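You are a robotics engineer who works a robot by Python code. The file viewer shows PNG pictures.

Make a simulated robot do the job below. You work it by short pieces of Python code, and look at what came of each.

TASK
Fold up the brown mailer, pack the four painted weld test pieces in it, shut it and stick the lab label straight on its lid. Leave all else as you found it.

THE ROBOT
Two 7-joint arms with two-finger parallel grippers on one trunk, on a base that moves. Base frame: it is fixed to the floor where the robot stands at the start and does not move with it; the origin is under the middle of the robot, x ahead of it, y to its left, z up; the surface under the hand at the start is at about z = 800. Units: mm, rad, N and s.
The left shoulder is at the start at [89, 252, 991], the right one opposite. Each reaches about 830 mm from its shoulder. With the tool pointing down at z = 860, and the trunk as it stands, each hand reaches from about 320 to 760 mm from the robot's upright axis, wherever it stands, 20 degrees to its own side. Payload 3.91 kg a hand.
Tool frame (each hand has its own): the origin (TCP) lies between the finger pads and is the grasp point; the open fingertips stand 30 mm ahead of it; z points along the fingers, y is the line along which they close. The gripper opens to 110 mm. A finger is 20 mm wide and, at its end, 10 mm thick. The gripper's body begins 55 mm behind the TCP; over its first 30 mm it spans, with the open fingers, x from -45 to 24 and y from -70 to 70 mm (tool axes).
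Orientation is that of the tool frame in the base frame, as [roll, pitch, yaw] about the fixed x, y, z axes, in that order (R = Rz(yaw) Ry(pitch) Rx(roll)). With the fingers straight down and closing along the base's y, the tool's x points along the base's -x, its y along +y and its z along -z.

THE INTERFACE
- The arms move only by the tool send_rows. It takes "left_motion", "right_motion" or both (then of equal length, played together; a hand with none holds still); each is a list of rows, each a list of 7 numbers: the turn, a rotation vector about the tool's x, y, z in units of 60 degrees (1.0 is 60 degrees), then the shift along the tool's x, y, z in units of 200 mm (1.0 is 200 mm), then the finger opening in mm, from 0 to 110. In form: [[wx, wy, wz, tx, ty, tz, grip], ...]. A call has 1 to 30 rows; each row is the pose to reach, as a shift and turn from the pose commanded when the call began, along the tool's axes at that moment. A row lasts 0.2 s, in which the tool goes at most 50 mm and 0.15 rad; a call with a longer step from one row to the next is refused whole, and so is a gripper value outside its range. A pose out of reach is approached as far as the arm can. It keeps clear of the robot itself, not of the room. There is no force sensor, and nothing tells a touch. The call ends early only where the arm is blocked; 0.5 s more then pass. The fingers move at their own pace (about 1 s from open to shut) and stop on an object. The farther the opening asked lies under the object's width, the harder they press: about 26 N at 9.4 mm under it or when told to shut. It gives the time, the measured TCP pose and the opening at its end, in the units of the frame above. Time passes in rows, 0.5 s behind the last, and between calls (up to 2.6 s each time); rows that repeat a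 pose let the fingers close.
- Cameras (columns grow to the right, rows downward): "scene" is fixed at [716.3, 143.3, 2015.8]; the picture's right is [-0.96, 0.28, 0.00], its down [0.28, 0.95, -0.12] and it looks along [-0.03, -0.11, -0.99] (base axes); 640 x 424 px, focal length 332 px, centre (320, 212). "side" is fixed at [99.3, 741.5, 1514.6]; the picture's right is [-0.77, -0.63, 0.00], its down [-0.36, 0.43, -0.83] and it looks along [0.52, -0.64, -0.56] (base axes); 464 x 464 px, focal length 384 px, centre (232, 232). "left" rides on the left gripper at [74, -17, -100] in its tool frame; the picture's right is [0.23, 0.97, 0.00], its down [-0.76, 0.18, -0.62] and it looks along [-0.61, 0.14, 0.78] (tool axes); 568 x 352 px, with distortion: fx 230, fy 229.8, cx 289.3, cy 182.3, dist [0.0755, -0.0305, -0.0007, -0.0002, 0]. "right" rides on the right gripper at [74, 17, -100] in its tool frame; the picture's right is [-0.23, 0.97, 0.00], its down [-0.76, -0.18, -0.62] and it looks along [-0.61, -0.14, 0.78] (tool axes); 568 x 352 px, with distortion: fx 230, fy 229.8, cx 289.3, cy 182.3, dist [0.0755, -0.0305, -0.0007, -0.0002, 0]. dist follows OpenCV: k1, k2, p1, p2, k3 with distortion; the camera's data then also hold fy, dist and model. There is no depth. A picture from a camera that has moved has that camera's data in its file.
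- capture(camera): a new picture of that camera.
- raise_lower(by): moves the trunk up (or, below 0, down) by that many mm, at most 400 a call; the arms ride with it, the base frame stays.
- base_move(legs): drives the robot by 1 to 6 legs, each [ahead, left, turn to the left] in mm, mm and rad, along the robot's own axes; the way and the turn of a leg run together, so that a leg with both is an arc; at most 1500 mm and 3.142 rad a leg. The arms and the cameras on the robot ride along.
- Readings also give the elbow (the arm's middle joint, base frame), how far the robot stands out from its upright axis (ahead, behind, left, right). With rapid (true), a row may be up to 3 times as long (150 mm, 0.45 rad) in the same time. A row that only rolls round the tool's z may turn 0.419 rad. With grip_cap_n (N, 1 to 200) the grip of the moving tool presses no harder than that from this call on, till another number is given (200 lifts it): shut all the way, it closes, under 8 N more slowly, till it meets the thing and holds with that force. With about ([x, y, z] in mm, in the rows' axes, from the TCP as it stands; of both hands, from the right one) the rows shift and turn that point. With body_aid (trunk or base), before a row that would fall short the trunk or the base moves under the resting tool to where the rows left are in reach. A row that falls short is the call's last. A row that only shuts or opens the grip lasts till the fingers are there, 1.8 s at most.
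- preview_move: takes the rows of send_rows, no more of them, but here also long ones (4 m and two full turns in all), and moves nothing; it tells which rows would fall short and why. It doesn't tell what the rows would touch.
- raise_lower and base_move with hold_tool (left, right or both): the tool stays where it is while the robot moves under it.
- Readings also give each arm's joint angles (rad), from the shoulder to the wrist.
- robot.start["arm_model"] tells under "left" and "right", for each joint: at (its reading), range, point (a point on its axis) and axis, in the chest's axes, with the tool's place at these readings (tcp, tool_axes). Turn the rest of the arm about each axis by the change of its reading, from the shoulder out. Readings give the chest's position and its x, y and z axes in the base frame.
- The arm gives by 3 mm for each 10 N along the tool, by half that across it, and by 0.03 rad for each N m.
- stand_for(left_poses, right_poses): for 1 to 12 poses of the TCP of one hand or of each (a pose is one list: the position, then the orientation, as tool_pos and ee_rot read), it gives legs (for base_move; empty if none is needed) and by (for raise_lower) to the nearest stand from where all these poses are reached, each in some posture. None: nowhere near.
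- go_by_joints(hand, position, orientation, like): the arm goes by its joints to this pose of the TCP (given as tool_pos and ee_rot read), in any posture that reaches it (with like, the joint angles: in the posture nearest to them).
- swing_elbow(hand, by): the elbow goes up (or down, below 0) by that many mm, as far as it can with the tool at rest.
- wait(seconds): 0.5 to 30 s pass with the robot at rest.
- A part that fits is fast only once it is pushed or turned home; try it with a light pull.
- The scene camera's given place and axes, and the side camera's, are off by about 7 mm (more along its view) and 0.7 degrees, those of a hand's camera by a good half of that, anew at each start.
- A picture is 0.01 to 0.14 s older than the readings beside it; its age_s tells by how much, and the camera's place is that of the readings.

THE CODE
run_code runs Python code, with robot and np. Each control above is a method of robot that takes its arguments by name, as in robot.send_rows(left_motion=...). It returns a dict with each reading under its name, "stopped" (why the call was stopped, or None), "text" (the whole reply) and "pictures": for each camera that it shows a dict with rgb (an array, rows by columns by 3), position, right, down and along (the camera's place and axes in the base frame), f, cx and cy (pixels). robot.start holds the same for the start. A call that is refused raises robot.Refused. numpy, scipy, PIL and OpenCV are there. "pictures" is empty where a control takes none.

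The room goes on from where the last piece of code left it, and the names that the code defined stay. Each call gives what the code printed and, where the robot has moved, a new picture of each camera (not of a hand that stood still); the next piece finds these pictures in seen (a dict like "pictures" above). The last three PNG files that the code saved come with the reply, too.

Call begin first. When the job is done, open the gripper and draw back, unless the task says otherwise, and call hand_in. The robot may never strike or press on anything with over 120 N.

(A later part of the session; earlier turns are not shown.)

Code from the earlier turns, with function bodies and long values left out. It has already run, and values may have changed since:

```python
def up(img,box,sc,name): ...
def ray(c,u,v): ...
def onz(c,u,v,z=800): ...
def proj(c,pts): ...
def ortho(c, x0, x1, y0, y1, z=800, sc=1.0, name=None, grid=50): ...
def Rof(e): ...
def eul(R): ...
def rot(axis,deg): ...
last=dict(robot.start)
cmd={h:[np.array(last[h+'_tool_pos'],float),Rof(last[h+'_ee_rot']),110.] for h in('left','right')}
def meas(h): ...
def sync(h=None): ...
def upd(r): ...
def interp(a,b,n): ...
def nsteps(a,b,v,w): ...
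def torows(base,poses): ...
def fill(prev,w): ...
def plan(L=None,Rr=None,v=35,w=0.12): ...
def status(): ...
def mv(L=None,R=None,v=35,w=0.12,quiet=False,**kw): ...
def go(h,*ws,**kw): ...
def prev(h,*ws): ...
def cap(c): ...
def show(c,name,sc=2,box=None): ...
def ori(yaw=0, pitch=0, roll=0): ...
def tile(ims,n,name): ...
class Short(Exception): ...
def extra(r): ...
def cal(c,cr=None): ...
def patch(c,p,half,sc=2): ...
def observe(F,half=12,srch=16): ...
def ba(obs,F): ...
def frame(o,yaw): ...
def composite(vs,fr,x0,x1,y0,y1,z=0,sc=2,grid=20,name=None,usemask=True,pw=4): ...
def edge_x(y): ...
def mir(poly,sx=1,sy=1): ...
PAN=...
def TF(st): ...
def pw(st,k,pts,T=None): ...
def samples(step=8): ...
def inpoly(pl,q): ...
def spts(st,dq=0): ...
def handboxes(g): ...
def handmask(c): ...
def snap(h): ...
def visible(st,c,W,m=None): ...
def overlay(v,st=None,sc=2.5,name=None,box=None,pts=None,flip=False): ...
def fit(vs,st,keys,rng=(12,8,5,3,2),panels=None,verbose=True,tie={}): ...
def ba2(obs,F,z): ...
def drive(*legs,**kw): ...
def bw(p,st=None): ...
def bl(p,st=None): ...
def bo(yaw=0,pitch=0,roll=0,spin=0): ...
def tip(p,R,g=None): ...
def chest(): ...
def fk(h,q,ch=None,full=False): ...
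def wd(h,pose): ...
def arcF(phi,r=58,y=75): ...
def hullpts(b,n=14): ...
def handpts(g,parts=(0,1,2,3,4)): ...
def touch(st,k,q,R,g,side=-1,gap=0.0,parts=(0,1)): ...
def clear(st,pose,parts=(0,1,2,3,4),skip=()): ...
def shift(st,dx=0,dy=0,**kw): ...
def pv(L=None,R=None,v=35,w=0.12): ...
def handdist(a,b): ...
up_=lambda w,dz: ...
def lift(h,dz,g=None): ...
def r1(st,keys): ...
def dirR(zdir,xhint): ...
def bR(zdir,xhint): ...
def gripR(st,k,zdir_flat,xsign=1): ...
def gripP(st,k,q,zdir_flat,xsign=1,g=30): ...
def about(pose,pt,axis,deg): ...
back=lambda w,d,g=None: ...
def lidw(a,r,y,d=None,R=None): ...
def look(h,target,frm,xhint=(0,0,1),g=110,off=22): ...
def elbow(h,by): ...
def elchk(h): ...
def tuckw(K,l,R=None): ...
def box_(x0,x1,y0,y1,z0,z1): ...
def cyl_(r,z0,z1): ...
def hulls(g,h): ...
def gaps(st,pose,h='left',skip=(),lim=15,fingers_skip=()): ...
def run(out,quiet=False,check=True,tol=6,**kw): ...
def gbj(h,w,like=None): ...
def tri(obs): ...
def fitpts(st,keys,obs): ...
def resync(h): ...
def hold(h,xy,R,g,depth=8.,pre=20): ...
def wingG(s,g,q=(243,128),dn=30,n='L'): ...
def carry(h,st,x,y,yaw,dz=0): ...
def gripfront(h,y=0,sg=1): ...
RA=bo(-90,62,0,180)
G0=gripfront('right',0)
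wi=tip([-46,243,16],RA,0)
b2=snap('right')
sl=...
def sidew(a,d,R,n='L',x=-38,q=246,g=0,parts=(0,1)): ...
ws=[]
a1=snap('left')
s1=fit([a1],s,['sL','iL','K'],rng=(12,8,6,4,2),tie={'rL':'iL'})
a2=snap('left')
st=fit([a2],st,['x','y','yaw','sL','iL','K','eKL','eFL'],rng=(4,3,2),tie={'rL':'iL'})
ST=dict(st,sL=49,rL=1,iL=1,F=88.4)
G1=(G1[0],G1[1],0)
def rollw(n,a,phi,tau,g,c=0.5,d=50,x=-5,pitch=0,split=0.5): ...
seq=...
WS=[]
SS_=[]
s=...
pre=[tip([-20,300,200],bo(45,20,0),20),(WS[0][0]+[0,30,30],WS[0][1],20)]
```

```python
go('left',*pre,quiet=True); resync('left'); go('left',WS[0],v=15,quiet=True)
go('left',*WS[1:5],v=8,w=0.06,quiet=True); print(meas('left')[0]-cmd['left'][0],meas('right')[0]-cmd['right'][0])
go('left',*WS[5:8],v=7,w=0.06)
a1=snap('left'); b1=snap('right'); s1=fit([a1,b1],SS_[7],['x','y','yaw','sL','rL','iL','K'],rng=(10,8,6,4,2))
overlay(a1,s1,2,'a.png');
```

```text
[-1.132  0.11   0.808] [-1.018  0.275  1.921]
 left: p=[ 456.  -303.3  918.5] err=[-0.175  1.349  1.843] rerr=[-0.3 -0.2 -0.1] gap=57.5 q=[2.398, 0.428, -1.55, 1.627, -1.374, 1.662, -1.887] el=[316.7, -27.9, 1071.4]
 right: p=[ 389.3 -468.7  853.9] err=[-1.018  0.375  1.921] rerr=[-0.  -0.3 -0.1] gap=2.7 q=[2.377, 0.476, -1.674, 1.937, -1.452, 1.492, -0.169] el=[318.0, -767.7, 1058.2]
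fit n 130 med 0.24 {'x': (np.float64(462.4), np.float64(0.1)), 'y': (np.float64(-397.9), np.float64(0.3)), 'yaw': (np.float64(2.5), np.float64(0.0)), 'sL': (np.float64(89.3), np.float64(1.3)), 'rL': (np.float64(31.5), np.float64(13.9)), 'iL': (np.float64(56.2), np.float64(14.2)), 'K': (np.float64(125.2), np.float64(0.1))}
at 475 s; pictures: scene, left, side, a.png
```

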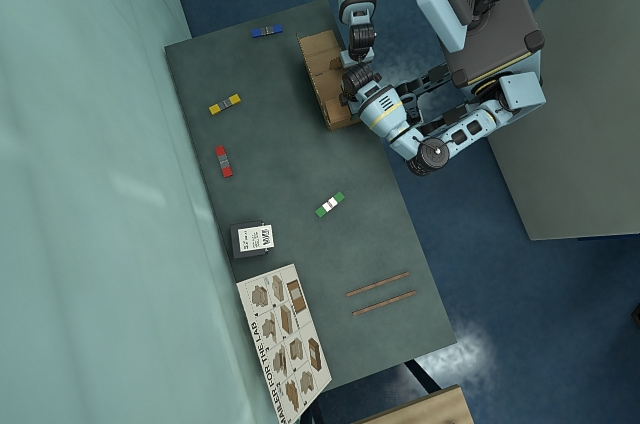

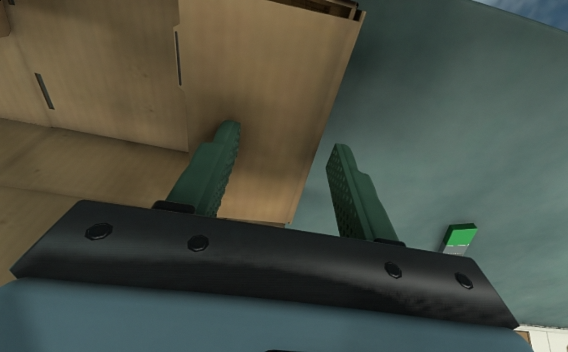

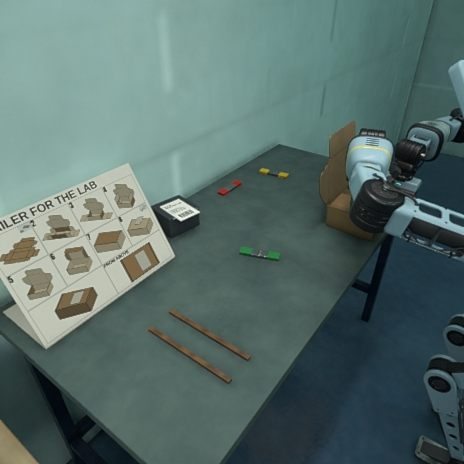

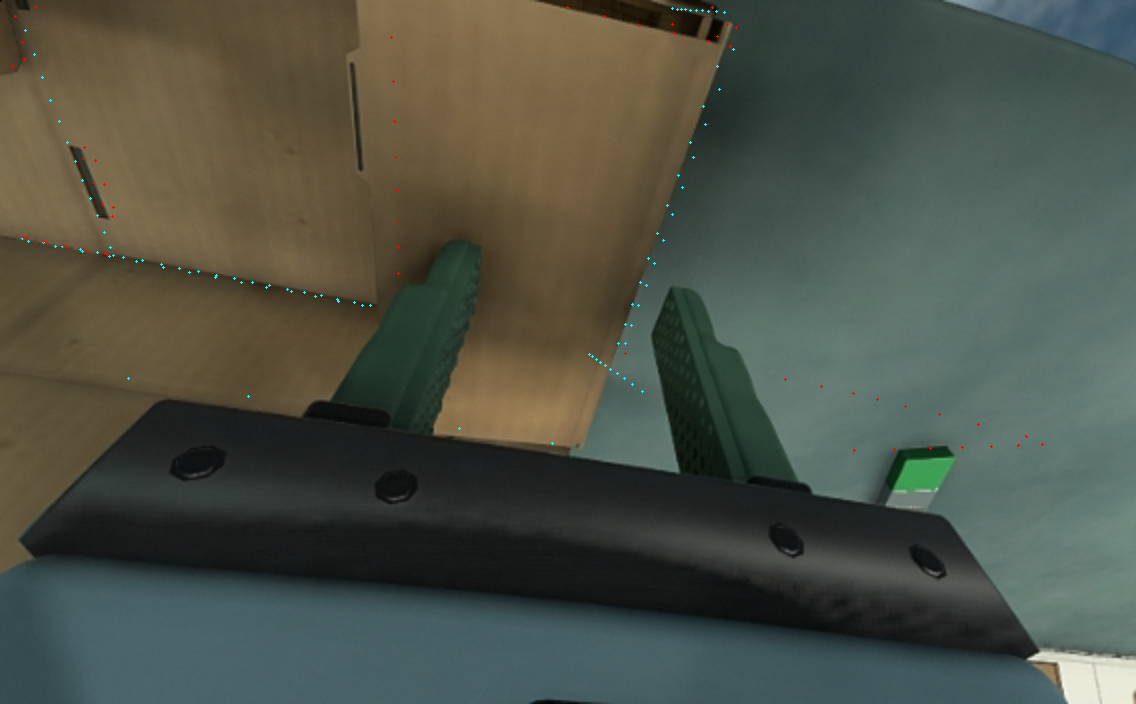

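```python
c_=cal(a1)
for nm,uv in(('rim front',(366,12)),('rim back',(290,222)),('end mid',(179,20)),('end back',(188,150))):
    print(nm,[bl(onz(c_,*uv,z)).round(1) for z in(878,882,886)])
print('slot',bl(onz(c_,44.5,91,802.5)), 'tip',bl(meas('left')[0]+30*meas('left')[1][:,2]))
s1=fit([a1,b1],dict(SS_[7],rL=80,iL=8),['x','y','yaw','sL','rL','iL'],rng=(6,4,3,2))
print(bl([s1['x'],s1['y'],801.5]))
show(a1,'a.png',6,(280,0,400,60))
```

```text
rim front [array([-80.3, 120.2,  76.5]), array([-80.3, 119.1,  80.5]), array([-80.3, 118.1,  84.5])]
rim back [array([ 73.7, 118.4,  76.5]), array([ 69.3, 117.4,  80.5]), array([ 64.8, 116.4,  84.5])]
end mid [array([-57.3,  33.4,  76.5]), array([-58. ,  34.9,  80.5]), array([-58.6,  36.3,  84.5])]
end back [array([16.9, 33.2, 76.5]), array([14.1, 34.7, 80.5]), array([11.3, 36.1, 84.5])]
slot [  36.464 -112.18     1.   ] tip [-4.987 97.14  87.001]
fit n 139 med 0.22 {'x': (np.float64(462.7), np.float64(0.1)), 'y': (np.float64(-398.5), np.float64(0.2)), 'yaw': (np.float64(2.4), np.float64(0.1)), 'sL': (np.float64(90.6), np.float64(0.2)), 'rL': (np.float64(79.6), np.float64(6.9)), 'iL': (np.float64(-6.2), np.float64(9.7))}
[-3.199  1.875  0.   ]
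at 475 s; pictures: a.png
```

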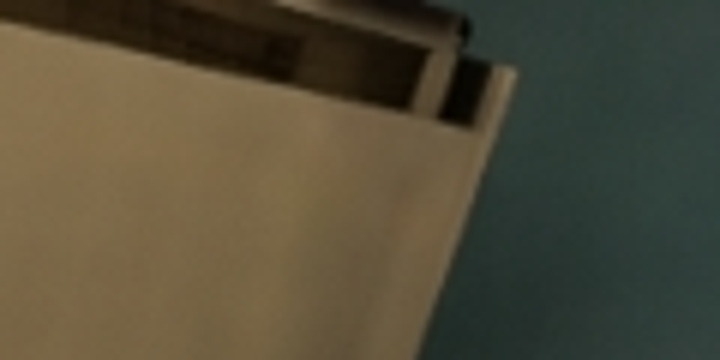

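```python
def pinchrows(n,phis,cs,d=50):
    out=[];gprev=cmd['left' if n=='L' else 'right'][2]
    for phi,c in zip(phis,cs):
        w,s=rollw(n,90,phi,0,None,c,d=d,split=min(1,88/phi)); out.append(w)
    return out
def runrows(h,ws,**kw):
    rows=[];g=cmd[h][2];cur=cmd[h]
    for w in ws:
        n=max(1,int(np.ceil(np.linalg.norm(w[0]-cur[0])/4)))
        seg=interp(cur,[w[0],w[1],g],n)
        if abs(w[2]-g)>=3.05: g=float(w[2])
        seg.append([w[0].copy(),w[1],g]); rows+=seg; cur=seg[-1]
    return run({h:rows},**kw)
phis=(95,105,115,123,130,136,142,148,153,158); cs=(5,4,3,2.5,2,1.5,1,1,1,1)
ws=pinchrows('L',phis,cs); print([(bl(w[0]+30*w[1][:,2])[1:].round(1).tolist(),round(w[2],1)) for w in ws])
runrows('left',ws)
a1=snap('left'); show(a1,'a.png',2)
```

```text
[([94.8, 75.8], np.float64(59.5)), ([94.7, 68.0], np.float64(57.5)), ([95.3, 60.4], np.float64(54.3)), ([96.4, 54.6], np.float64(51.2)), ([97.6, 49.8], np.float64(47.8)), ([98.8, 45.9], np.float64(44.4)), ([100.2, 42.2], np.float64(40.6)), ([102.1, 38.9], np.float64(36.9)), ([103.7, 36.4], np.float64(33.5)), ([105.5, 34.2], np.float64(29.9))]
 left: p=[ 454.3 -293.8  866.4] err=[-1.393  1.24   0.681] rerr=[-0.   0.1 -0.2] gap=30.8 q=[2.3, 0.463, -1.599, 1.674, -1.459, 1.587, -1.885] el=[319.9, -18.1, 1047.7]
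 right: p=[ 389.2 -468.6  853.9] err=[-1.118  0.475  1.921] rerr=[-0.  -0.3 -0.1] gap=2.7 q=[2.363, 0.475, -1.684, 1.936, -1.464, 1.482, -0.173] el=[317.5, -770.5, 1065.2]
at 481 s; pictures: scene, left, side, a.png
```

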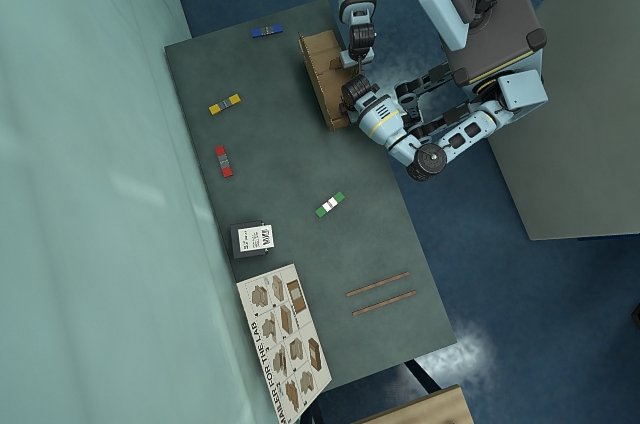

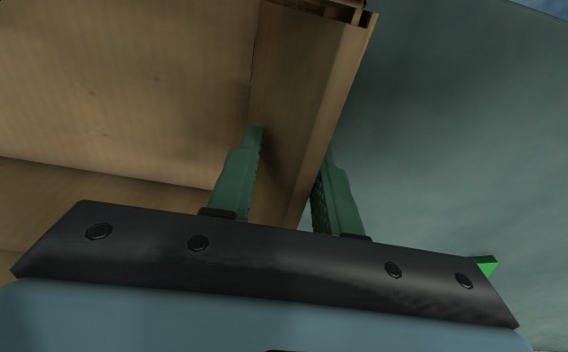

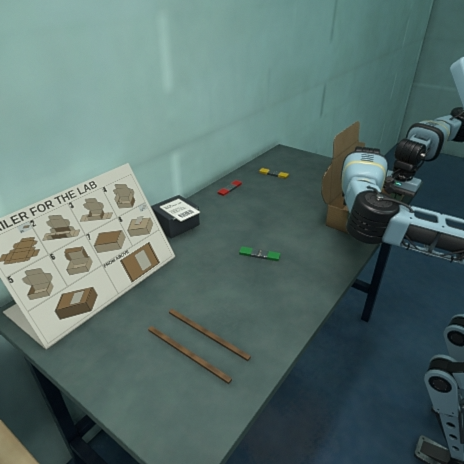

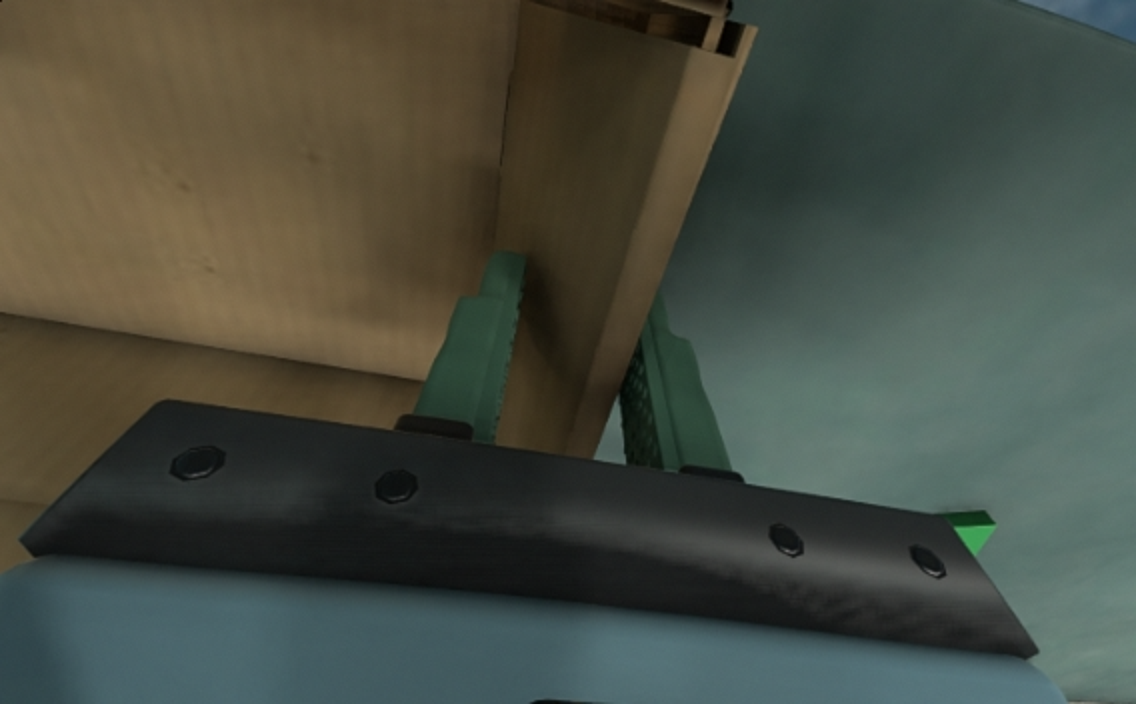

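```python
R0=bo(0,0)
for g,z in((26,32.5),(22,31.5),(18,31),(14,31),(10,31),(5,31)):
    yc=min(114.0,119.5-max(g,10)/2-0.3)
    runrows('left',[tip([-5,yc,z],R0,g)],quiet=True); print(g,last['left_finger_gap'],(meas('left')[0]-cmd['left'][0]).round(1),(meas('right')[0]-cmd['right'][0]).round(1))
a1=snap('left'); show(a1,'a.png',2)
```

```text
26 27.1 [-0.4  0.5  0.9] [-1.1  0.5  1.9]
22 23.2 [-1.  -0.8  1.5] [-0.4  0.9  1.5]
18 22.3 [-1.4 -2.7  1.5] [-0.4  1.3  1.5]
14 21.6 [-2.3 -3.6  2. ] [-0.6  1.9  2.2]
10 20.2 [-2.4 -2.5  3.1] [-0.6  2.2  2.2]
5 20.2 [-2.4 -2.5  3.1] [-0.6  2.2  2.2]
at 484 s; pictures: scene, left, side, a.png
```

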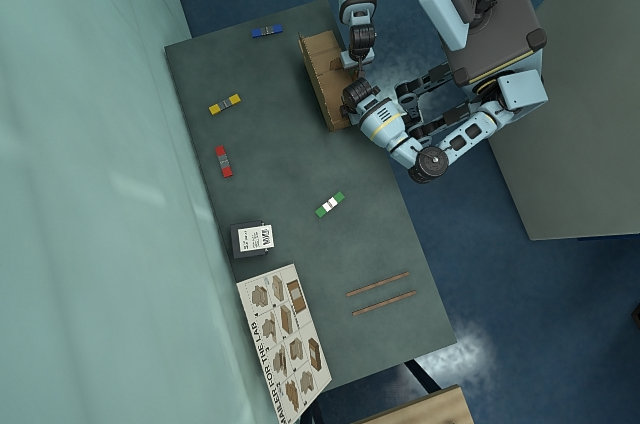

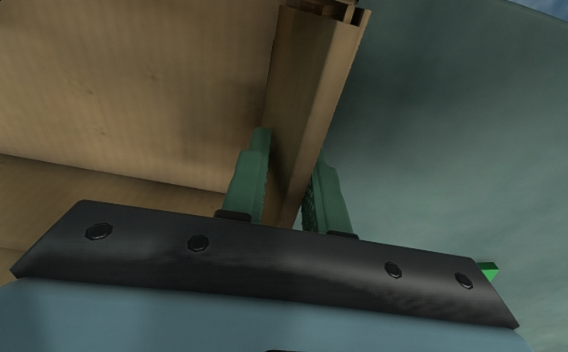

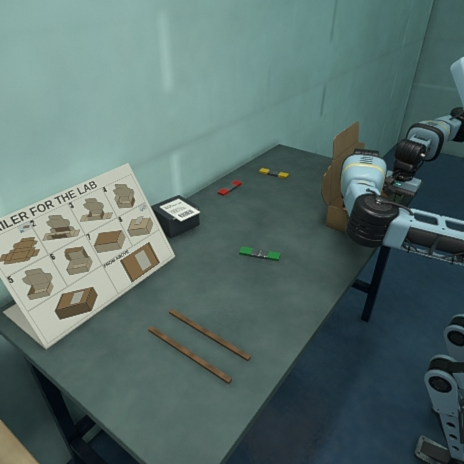

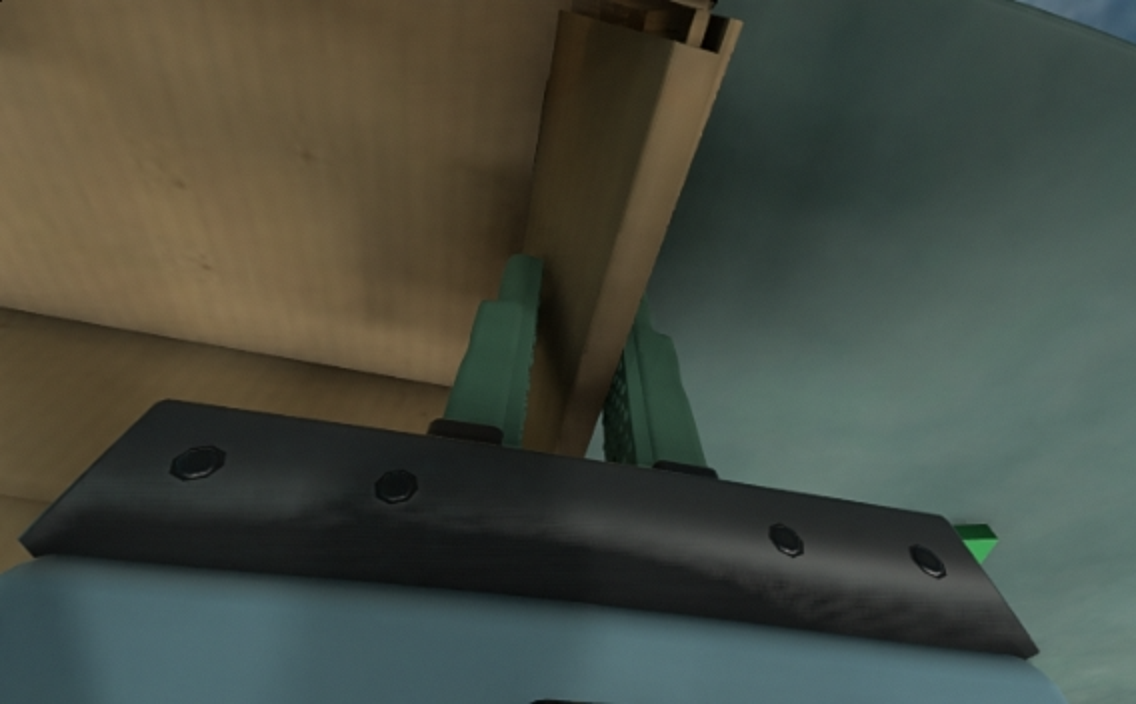

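```python
c_=cal(a1)
for nm,uv,zs in(('low edge a',(279,8),(803,806)),('low edge b',(263,120),(803,806)),('rim in front',(336,20),(876,880)),('rim in back',(285,210),(876,880)),('rim out front',(370,11),(880,)),('rim out back',(293,226),(880,))):
    print(nm,[bl(onz(c_,*uv,z)).round(1) for z in zs])
im=a1['rgb'].astype(float); im=np.clip(255*(im/140)**0.8,0,255).astype(np.uint8)
up(im,(230,0,400,140),7,'a.png')
```

```text
low edge a [array([-71.3,  91.3,   1.5]), array([-71.5,  91.5,   4.5])]
low edge b [array([-6.4, 92.3,  1.5]), array([-7.8, 92.4,  4.5])]
rim in front [array([-76.1, 112.3,  74.5]), array([-76.3, 111.7,  78.5])]
rim in back [array([  7.7, 114.7,  74.5]), array([  3.7, 114. ,  78.5])]
rim out front [array([-80.3, 120.3,  78.5])]
rim out back [array([ 14.6, 120.9,  78.5])]
at 484 s; pictures: a.png
```

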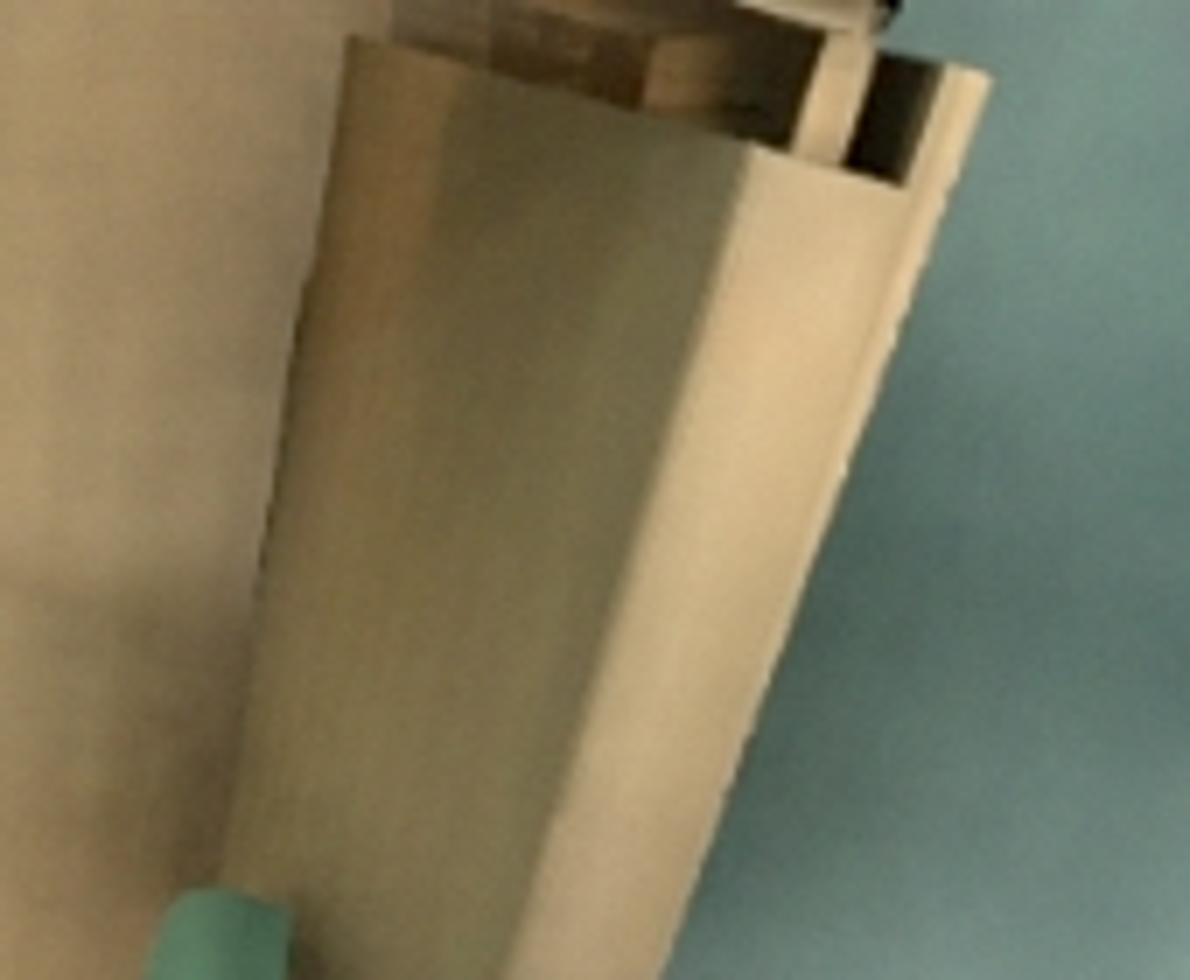

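```python
runrows('left',[tip([-5,109,31],R0,25)],quiet=True)
runrows('left',[tip([-5,105,29],R0,31)],quiet=True)
runrows('left',[tip([-5,105,4.5],R0,31)],quiet=True); print(last['left_finger_gap'],bl(meas('left')[0]+30*meas('left')[1][:,2]))
for g,yc in((26,107),(21,109),(16,111),(10,113),(0,114)):
    runrows('left',[tip([-5,yc,4.5],R0,g)],quiet=True); print(g,last['left_finger_gap'],(meas('left')[0]-cmd['left'][0]).round(1),(meas('right')[0]-cmd['right'][0]).round(1))
a1=snap('left')
def bright(a,box,sc,name,top=150):
    im=np.clip(255*(a['rgb'].astype(float)/top)**0.8,0,255).astype(np.uint8); up(im,box,sc,name)
bright(a1,(200,0,420,230),3.5,'a.png')
```

```text
31.8 [ -6.254 104.95    4.901]
26 28.6 [-1.5 -0.3  0.9] [-0.8  1.8  2.2]
21 24.9 [-1.2 -1.4  1.3] [-0.8  1.7  2.2]
16 20.0 [-1.2 -2.   1.5] [-0.8  1.6  2.2]
10 15.0 [-1.2 -0.4  2.4] [-0.8  1.5  2.2]
0 8.7 [-0.3  0.8  1.4] [-1.6  0.5  1.6]
at 492 s; pictures: scene, left, side, a.png
```

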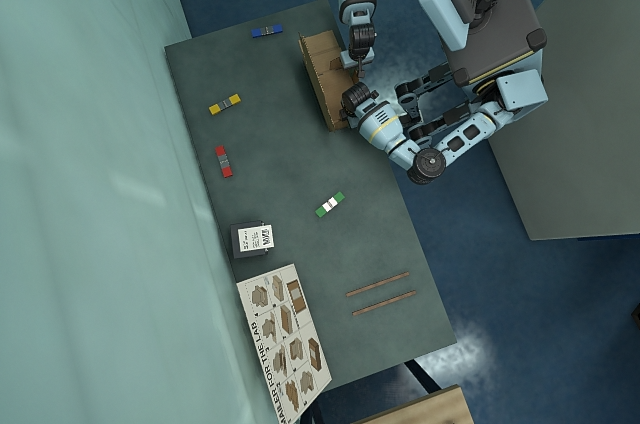

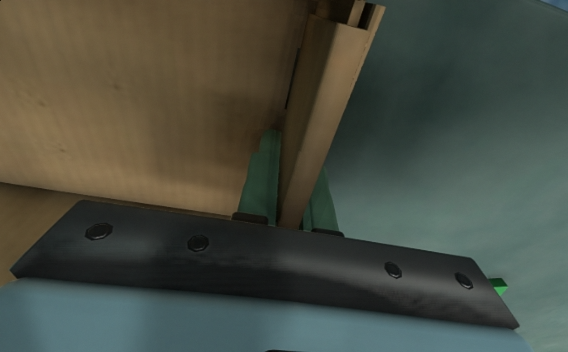

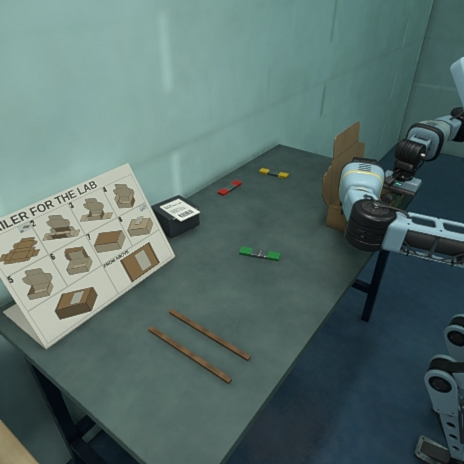

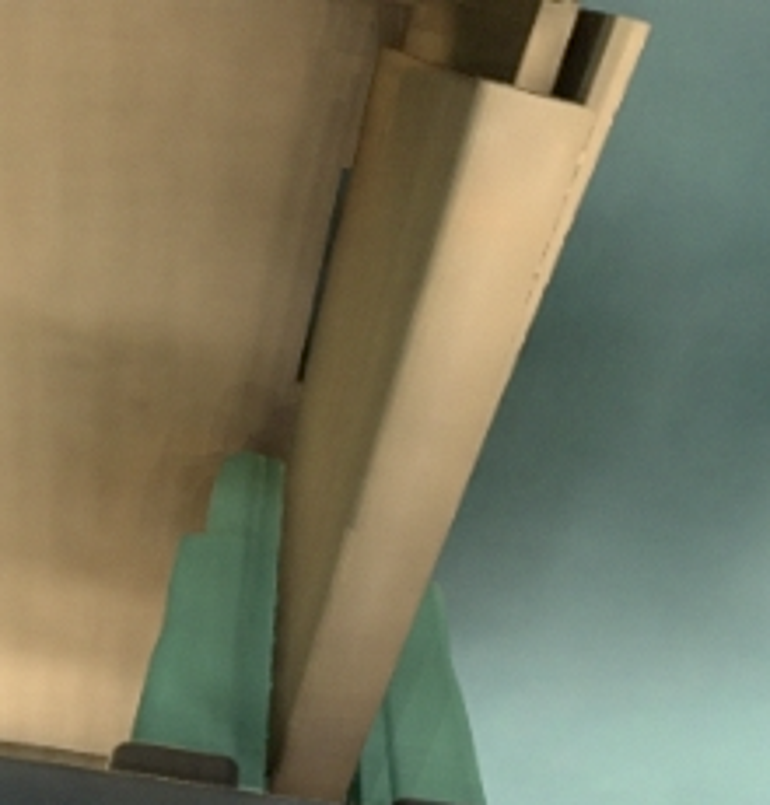

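```python
for g in(10,14,20,30):
    runrows('left',[tip([-5,114,4.5],R0,g)],quiet=True); print(g,last['left_finger_gap'])
upd(robot.wait(seconds=1))
a1=snap('left'); bright(a1,(200,0,420,230),3.5,'a.png')
```

```text
10 10.7
14 14.5
20 20.3
30 30.6
at 496 s; pictures: scene, left, side, a.png
```

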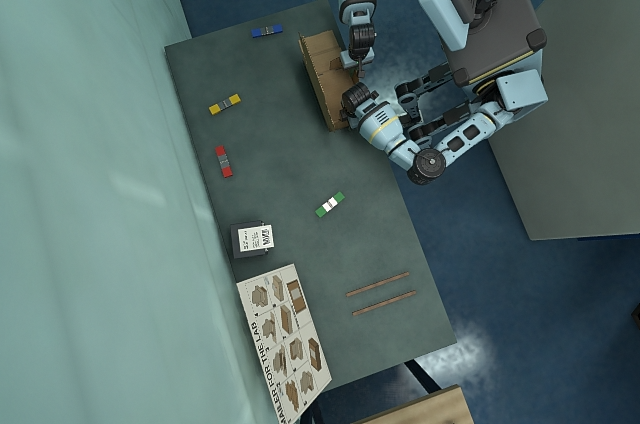

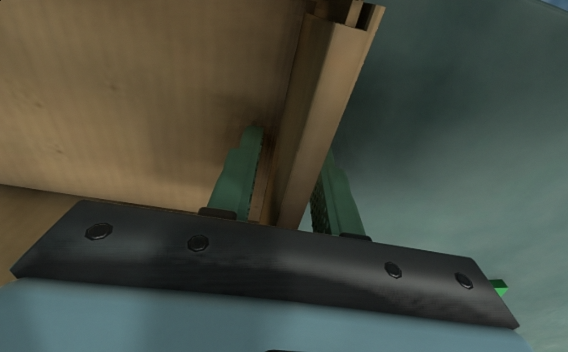

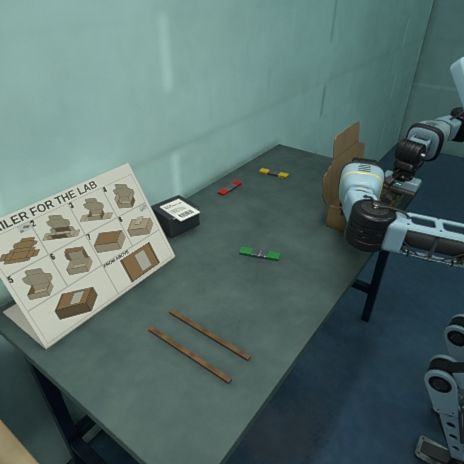

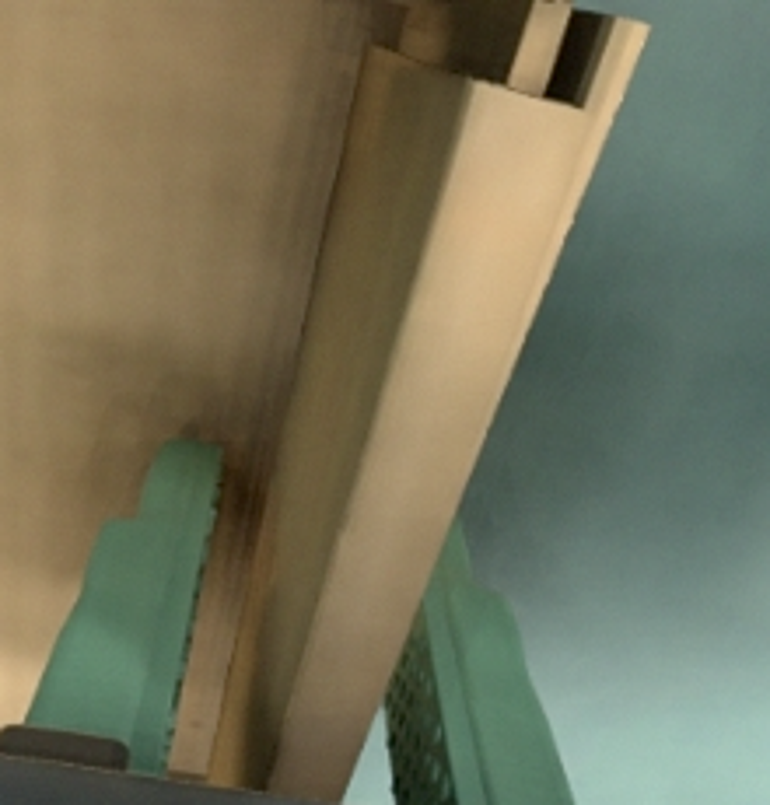

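```python
ST=dict(ST,sL=90,rL=92,iL=87,eKL=90,eFL=90,K=85)
go('left',tip([-5,114,110],R0,30),v=20,quiet=True); go('left',tip([-70,130,170],bo(-10,5),110),quiet=True)
go('right',up_(G1,0),v=4,quiet=True); go('right',(None,None,30),quiet=True); go('right',back(cmd['right'],95),quiet=True)
go('right',tip([-60,-230,170],bo(-80,-25),110),quiet=True)
go('right',look('right',[20,-80,40],[0,-380,300]),quiet=True)
a2=snap('left'); b2=snap('right')
ST=fit([a2,b2],ST,['x','y','yaw','K','lid','F','eFR','eKR','sL','wR'],rng=(8,6,4,3,2))
status()
tile([overlay(a2,ST,1.5),overlay(b2,ST,1.5)],2,'a.png')
```

```text
fit n 544 med 0.25 {'x': (np.float64(463.0), np.float64(0.1)), 'y': (np.float64(-401.4), np.float64(0.2)), 'yaw': (np.float64(3.2), np.float64(0.0)), 'K': (np.float64(84.8), np.float64(0.4)), 'lid': (np.float64(-0.9), np.float64(0.9)), 'F': (np.float64(89.6), np.float64(0.2)), 'eFR': (np.float64(90.3), np.float64(0.5)), 'eKR': (np.float64(1.4), np.float64(0.4)), 'sL': (np.float64(89.2), np.float64(0.2)), 'wR': (np.float64(1.8), np.float64(1.1))}
 left: p=[ 385.2 -272.1  999.6] err=[-1.755  1.444 -1.786] rerr=[-0.1  0.3  0.1] gap=109.8 q=[2.496, 0.579, -1.422, 1.908, -1.285, 1.751, -1.895] el=[286.6, 16.8, 1118.1]
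 right: p=[ 467.5 -710.4  995.8] err=[-1.668 -1.673 -3.358] rerr=[ 0.2  0.1 -0.2] gap=109.7 q=[2.037, 1.176, -1.26, 1.452, -0.454, 1.365, -1.311] el=[165.6, -940.9, 1007.8]
at 504 s; pictures: scene, right, left, side, a.png
```

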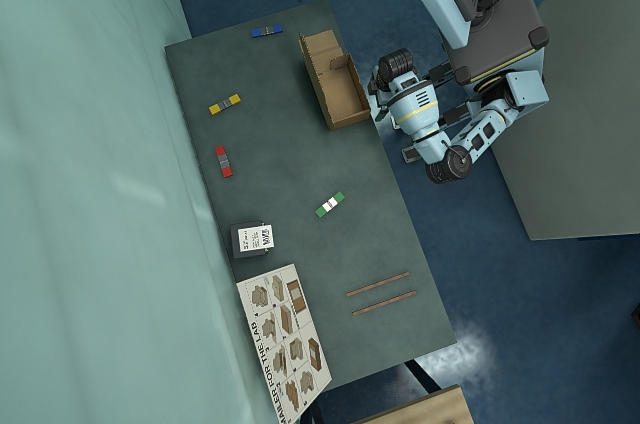

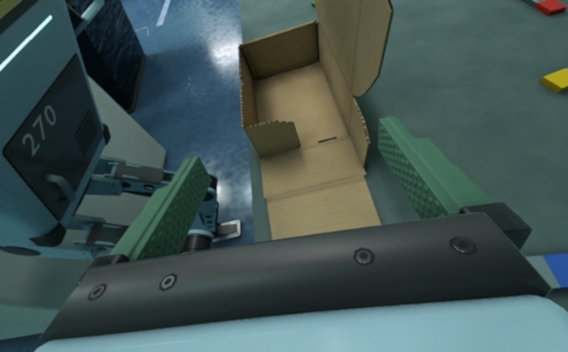

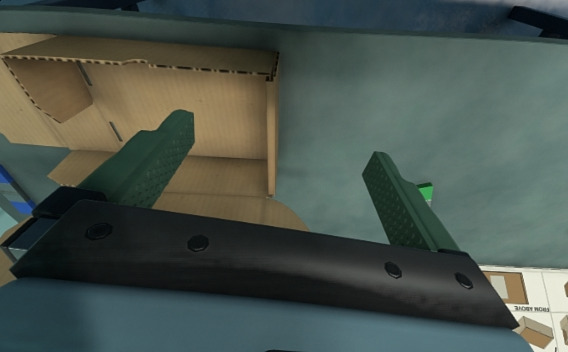

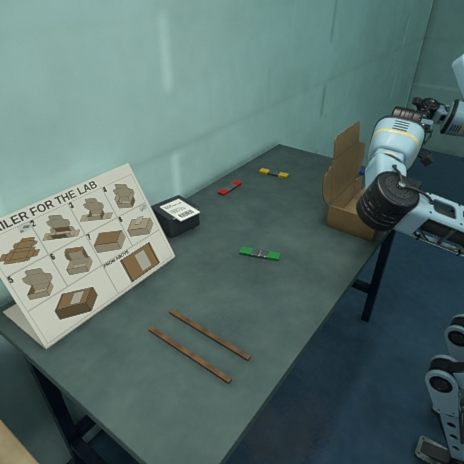

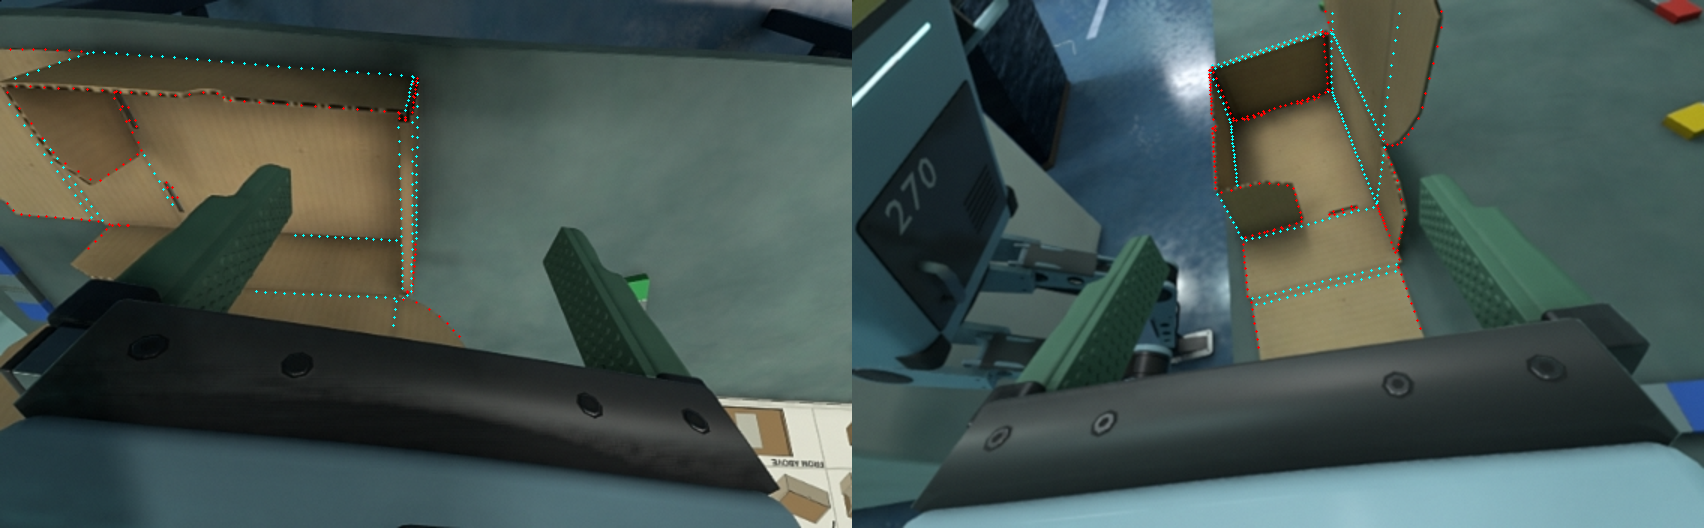

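```python
RH=bo(0,12)
go('left',tip([-20,20,130],RH,90),quiet=True); hold('left',(-5,20),RH,90)
ang2=(-10,12,30,50,70,90,110,122,134); yaws=(105,105,105,103,98,90,85,85,85)
ws=[touch(dict(ST,K=86,eKR=a),'eKR',(77.5+26,-115-50),bo(y,63,0,180),0) for a,y in zip(ang2,yaws)]
print([min(gaps(dict(ST,K=86,eKR=a),w,'right',fingers_skip=['eKR'],lim=99).items(),key=lambda t:t[1]) for w,a in zip(ws,ang2)],handdist(ws[-1],cmd['left']))
go('right',tip([110,-250,110],ws[0][1],0),back(ws[0],45),quiet=True); resync('right'); go('right',ws[0],v=15,quiet=True)
go('right',*ws[1:4],v=8)
a1=snap('right'); s1=fit([a1],dict(ST,K=86,eKR=48),['K','eKR'],rng=(8,6,4,2))
overlay(a1,s1,1.5,'a.png');
```

```text
hold err before [ 0.66   0.293 -0.124] after [-1.14  -0.207  7.376]
[('sR', 16.0), ('sR', 11.9), ('sR', 12.4), ('sR', 13.3), ('sR', 14.0), ('base', 14.6), ('base', 14.6), ('base', 14.1), ('wR', 10.7)] 50.0
Traceback (most recent call last):
  File "code87", line 7, in <module>
    go('right',tip([110,-250,110],ws[0][1],0),back(ws[0],45),quiet=True); resync('right'); go('right',ws[0],v=15,quiet=True)
    ~~^^^^^^^^^^^^^^^^^^^^^^^^^^^^^^^^^^^^^^^^^^^^^^^^^^^^^^^^^^^^^^^^^^
  File "code3", line 53, in go
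    def go(h,*ws,**kw): return mv(L=list(ws),**kw) if h=='left' else mv(R=list(ws),**kw)
                                                                     ~~^^^^^^^^^^^^^^^^^
  File "code3", line 52, in mv
    def mv(L=None,R=None,v=35,w=0.12,quiet=False,**kw): return run(plan(L,R,v,w),quiet,**kw)
                                                               ~~~^^^^^^^^^^^^^^^^^^^^^^^^^^
  File "code59", line 9, in run
    raise Short(f'preview of {N} rows ({len(idx)} shown): '+pr['text'])
Short: preview of 8 rows (8 shown): right hand would fall short: row 5, 6, 7, 8 (row 5: joint 6 at its end (1 is at the shoulder); short by 24.0 mm and 0.052 rad; the last pose is in reach with the trunk moved by -100.0 mm; with body_aid the robot looks for a place from which the rows are in reach)
at 509 s; pictures: scene, left, side
```

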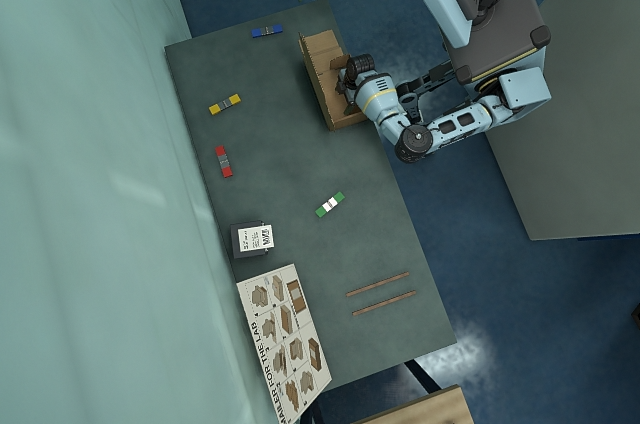

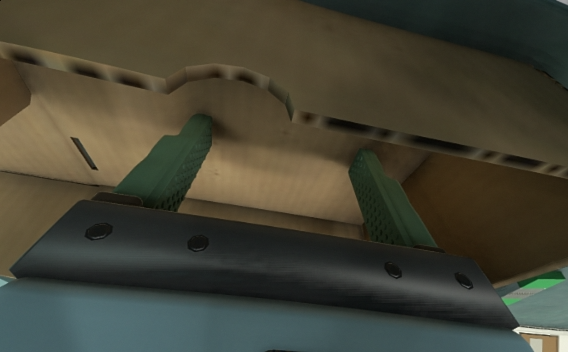

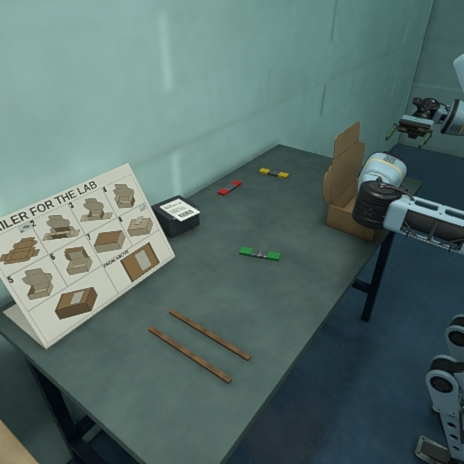

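```python
yaws=(92,92,92,92,90,88,85,85,85); rr=(56,56,54,52,50,50,50,50,50)
ws=[touch(dict(ST,K=86,eKR=a),'eKR',(77.5+26,-115-r_),bo(y,61,0,180),0) for a,y,r_ in zip(ang2,yaws,rr)]
print([wd('right',w).round() for w in ws],[min(gaps(dict(ST,K=86,eKR=a),w,'right',fingers_skip=['eKR'],lim=99).items(),key=lambda t:t[1]) for w,a in zip(ws,ang2)])
go('right',tip([100,-250,100],ws[0][1],0),back(ws[0],40),quiet=True); resync('right'); go('right',ws[0],v=15,quiet=True)
go('right',*ws[1:4],v=8)
a1=snap('right'); s1=fit([a1],dict(ST,K=86,eKR=48),['K','eKR'],rng=(8,6,4,2))
overlay(a1,s1,1.5,'a.png');
```

```text
[np.float64(607.0), np.float64(581.0), np.float64(564.0), np.float64(545.0), np.float64(524.0), np.float64(507.0), np.float64(495.0), np.float64(495.0), np.float64(498.0)] [('table', 16.7), ('sR', 11.7), ('sR', 12.6), ('sR', 14.4), ('sR', 14.7), ('base', 15.3), ('base', 14.2), ('wR', 13.0), ('wR', 8.1)]
resync right [-2.936 -0.071 -2.143]
 left: p=[ 449.5 -382.3  833.8] err=[-1.14  -0.207  7.376] rerr=[ 0.1 -0.  -0.2] gap=89.6 q=[2.243, 0.251, -1.669, 1.684, -1.723, 1.464, -1.646] el=[336.5, -86.6, 1041.4]
 right: p=[ 524.  -581.8  844.4] err=[2.897 0.443 0.172] rerr=[-0.3 -0.1 -0.1] gap=0.0 q=[1.892, 0.801, -1.375, 1.29, -0.709, 1.206, -1.429] el=[250.2, -862.3, 960.4]
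fit n 97 med 0.5 {'K': (np.float64(87.2), np.float64(0.2)), 'eKR': (np.float64(48.8), np.float64(0.3))}
at 516 s; pictures: scene, right, side, a.png
```

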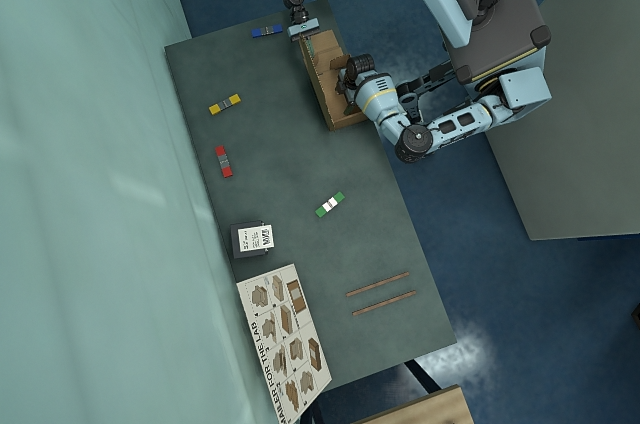

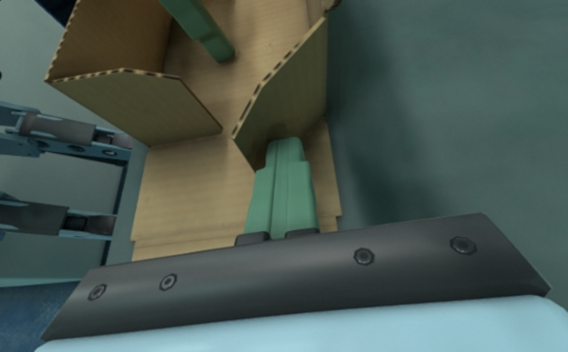

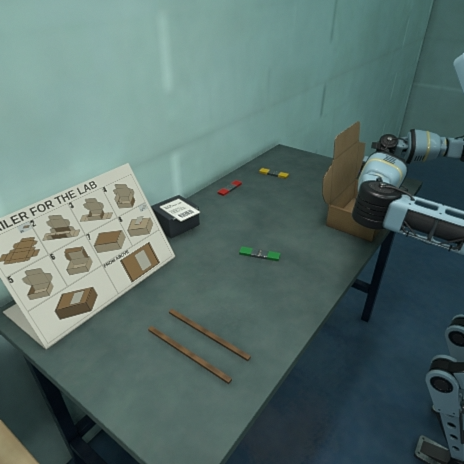

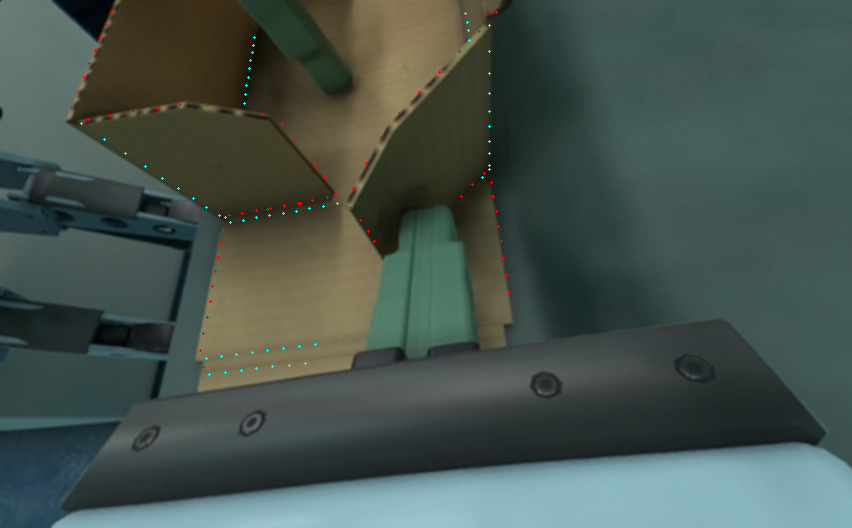

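```python
ws=[(w[0]-[2.5,0,0],w[1],w[2]) for w in ws]
go('right',*ws[4:],v=8,w=0.06,quiet=True)
a1=snap('right'); s1=fit([a1],dict(ST,K=87,eKR=132),['K','eKR'],rng=(8,6,4,2))
go('right',ws[7],ws[6],ws[5],ws[4],v=6,quiet=True)
go('right',back(ws[4],90),quiet=True); go('right',look('right',[10,-100,40],[0,-330,330],g=110),quiet=True)
a2=snap('right'); st=fit([a2],dict(ST,K=86,eKR=90),['K','lid','eKR'],rng=(10,8,6,4,2)); st=fit([a2],st,['x','y','yaw','K','lid','eKR','F','eFR','wR'],rng=(4,3,2))
tile([overlay(a1,s1,1.5),overlay(a2,st,1.5)],2,'a.png')
```

```text
fit n 103 med 0.25 {'K': (np.float64(86.8), np.float64(0.2)), 'eKR': (np.float64(128.7), np.float64(0.3))}
fit n 194 med 0.25 {'K': (np.float64(86.9), np.float64(0.4)), 'lid': (np.float64(-3.0), np.float64(0.7)), 'eKR': (np.float64(85.8), np.float64(0.6))}
fit n 197 med 0.15 {'x': (np.float64(462.0), np.float64(0.3)), 'y': (np.float64(-403.9), np.float64(0.4)), 'yaw': (np.float64(3.5), np.float64(0.1)), 'K': (np.float64(86.4), np.float64(0.5)), 'lid': (np.float64(-3.1), np.float64(0.9)), 'eKR': (np.float64(87.9), np.float64(0.8)), 'F': (np.float64(90.8), np.float64(0.3)), 'eFR': (np.float64(91.2), np.float64(1.1)), 'wR': (np.float64(3.9), np.float64(1.3))}
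at 524 s; pictures: scene, right, side, a.png
```

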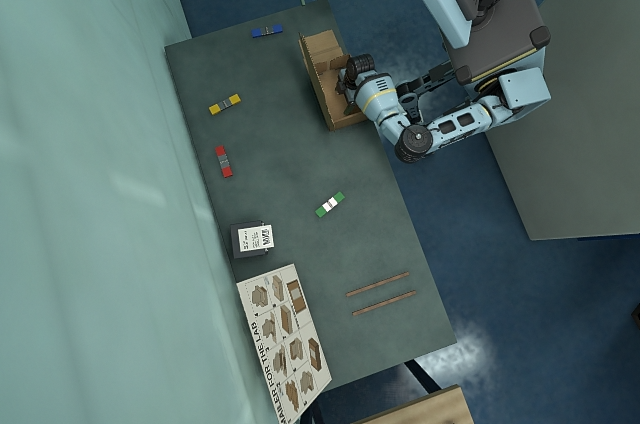

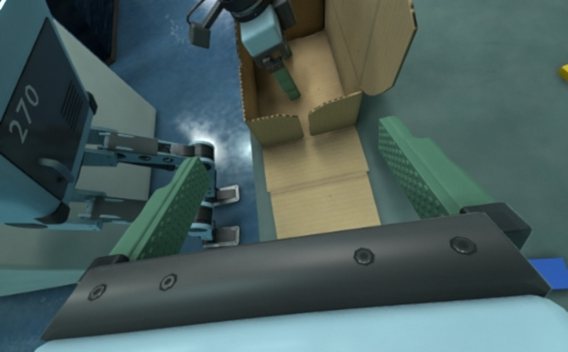

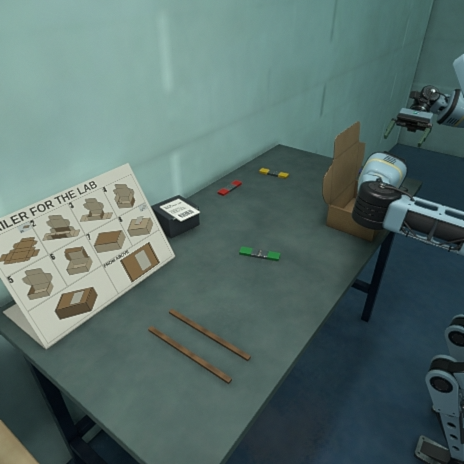

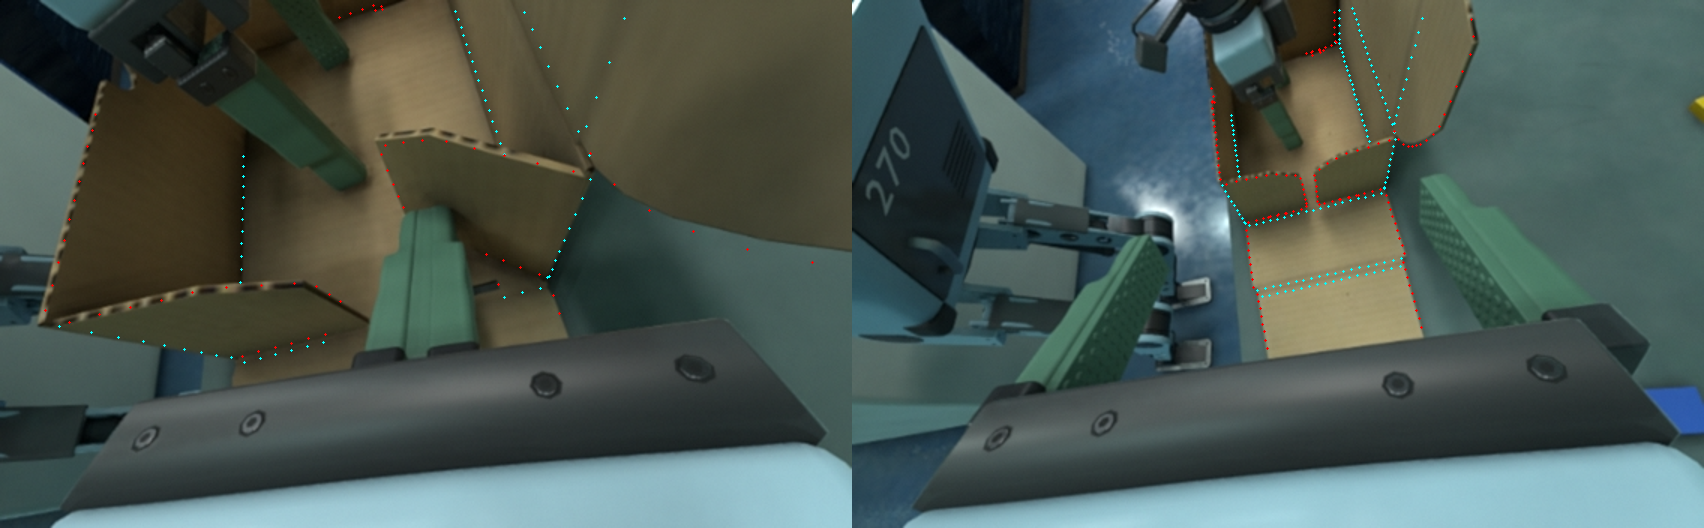

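```python
ST=dict(st,F=90,x=462.6,y=-402.2,yaw=3.3)
def resync(h,th=4.5):
    upd(robot.wait(seconds=0.6)); e=meas(h)[0]-cmd[h][0]
    if np.linalg.norm(e)>th: print('resync',h,e); sync(h)
RA=bo(90,62,0,180)
go('right',tip([-30,-330,130],RA,0),quiet=True); resync('right',2.5)
lift('left',70); go('left',tip([-40,10,130],bo(10,10),36),quiet=True)
G0=gripfront('left',20,-1)
go('left',up_(G0,70),v=15,quiet=True)
go('right',tip([-35,-310,22],RA,0),v=20,quiet=True)
a2=snap('right'); b2=snap('left')
h=pw(ST,'base',(-77.5,0))+[0,0,70]; pit=6
c_=h+rot('z',ST['yaw'])@rot('y',pit)@[77.5,0,0]
sl=fit([a2,b2],dict(ST,x=c_[0],y=c_[1],z=c_[2],pit=pit,F=90-pit),['x','y','z','yaw','pit','rol','F'],rng=(20,12,8,6,4,2))
print([bl(pw(sl,'iR',q)) for q in[(-71,-277),(-35,-277),(71,-277)]],last['right_elbow'])
tile([overlay(a2,sl,1.5),overlay(b2,sl,1.5)],2,'a.png')
```

```text
resync right [3.929 0.224 1.916]
gap 2.7
fit n 82 med 0.03 {'x': (np.float64(461.3), np.float64(0.2)), 'y': (np.float64(-397.4), np.float64(0.8)), 'z': (np.float64(859.6), np.float64(0.6)), 'yaw': (np.float64(2.1), np.float64(0.2)), 'pit': (np.float64(5.1), np.float64(0.2)), 'rol': (np.float64(-0.8), np.float64(0.1)), 'F': (np.float64(85.4), np.float64(0.3))}
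[array([ -77.109, -270.568,   68.198]), array([ -41.258, -271.309,   65.016]), array([  64.305, -273.493,   55.648])] [151.5, -942.8, 973.7]
at 538 s; pictures: scene, right, left, side, a.png
```

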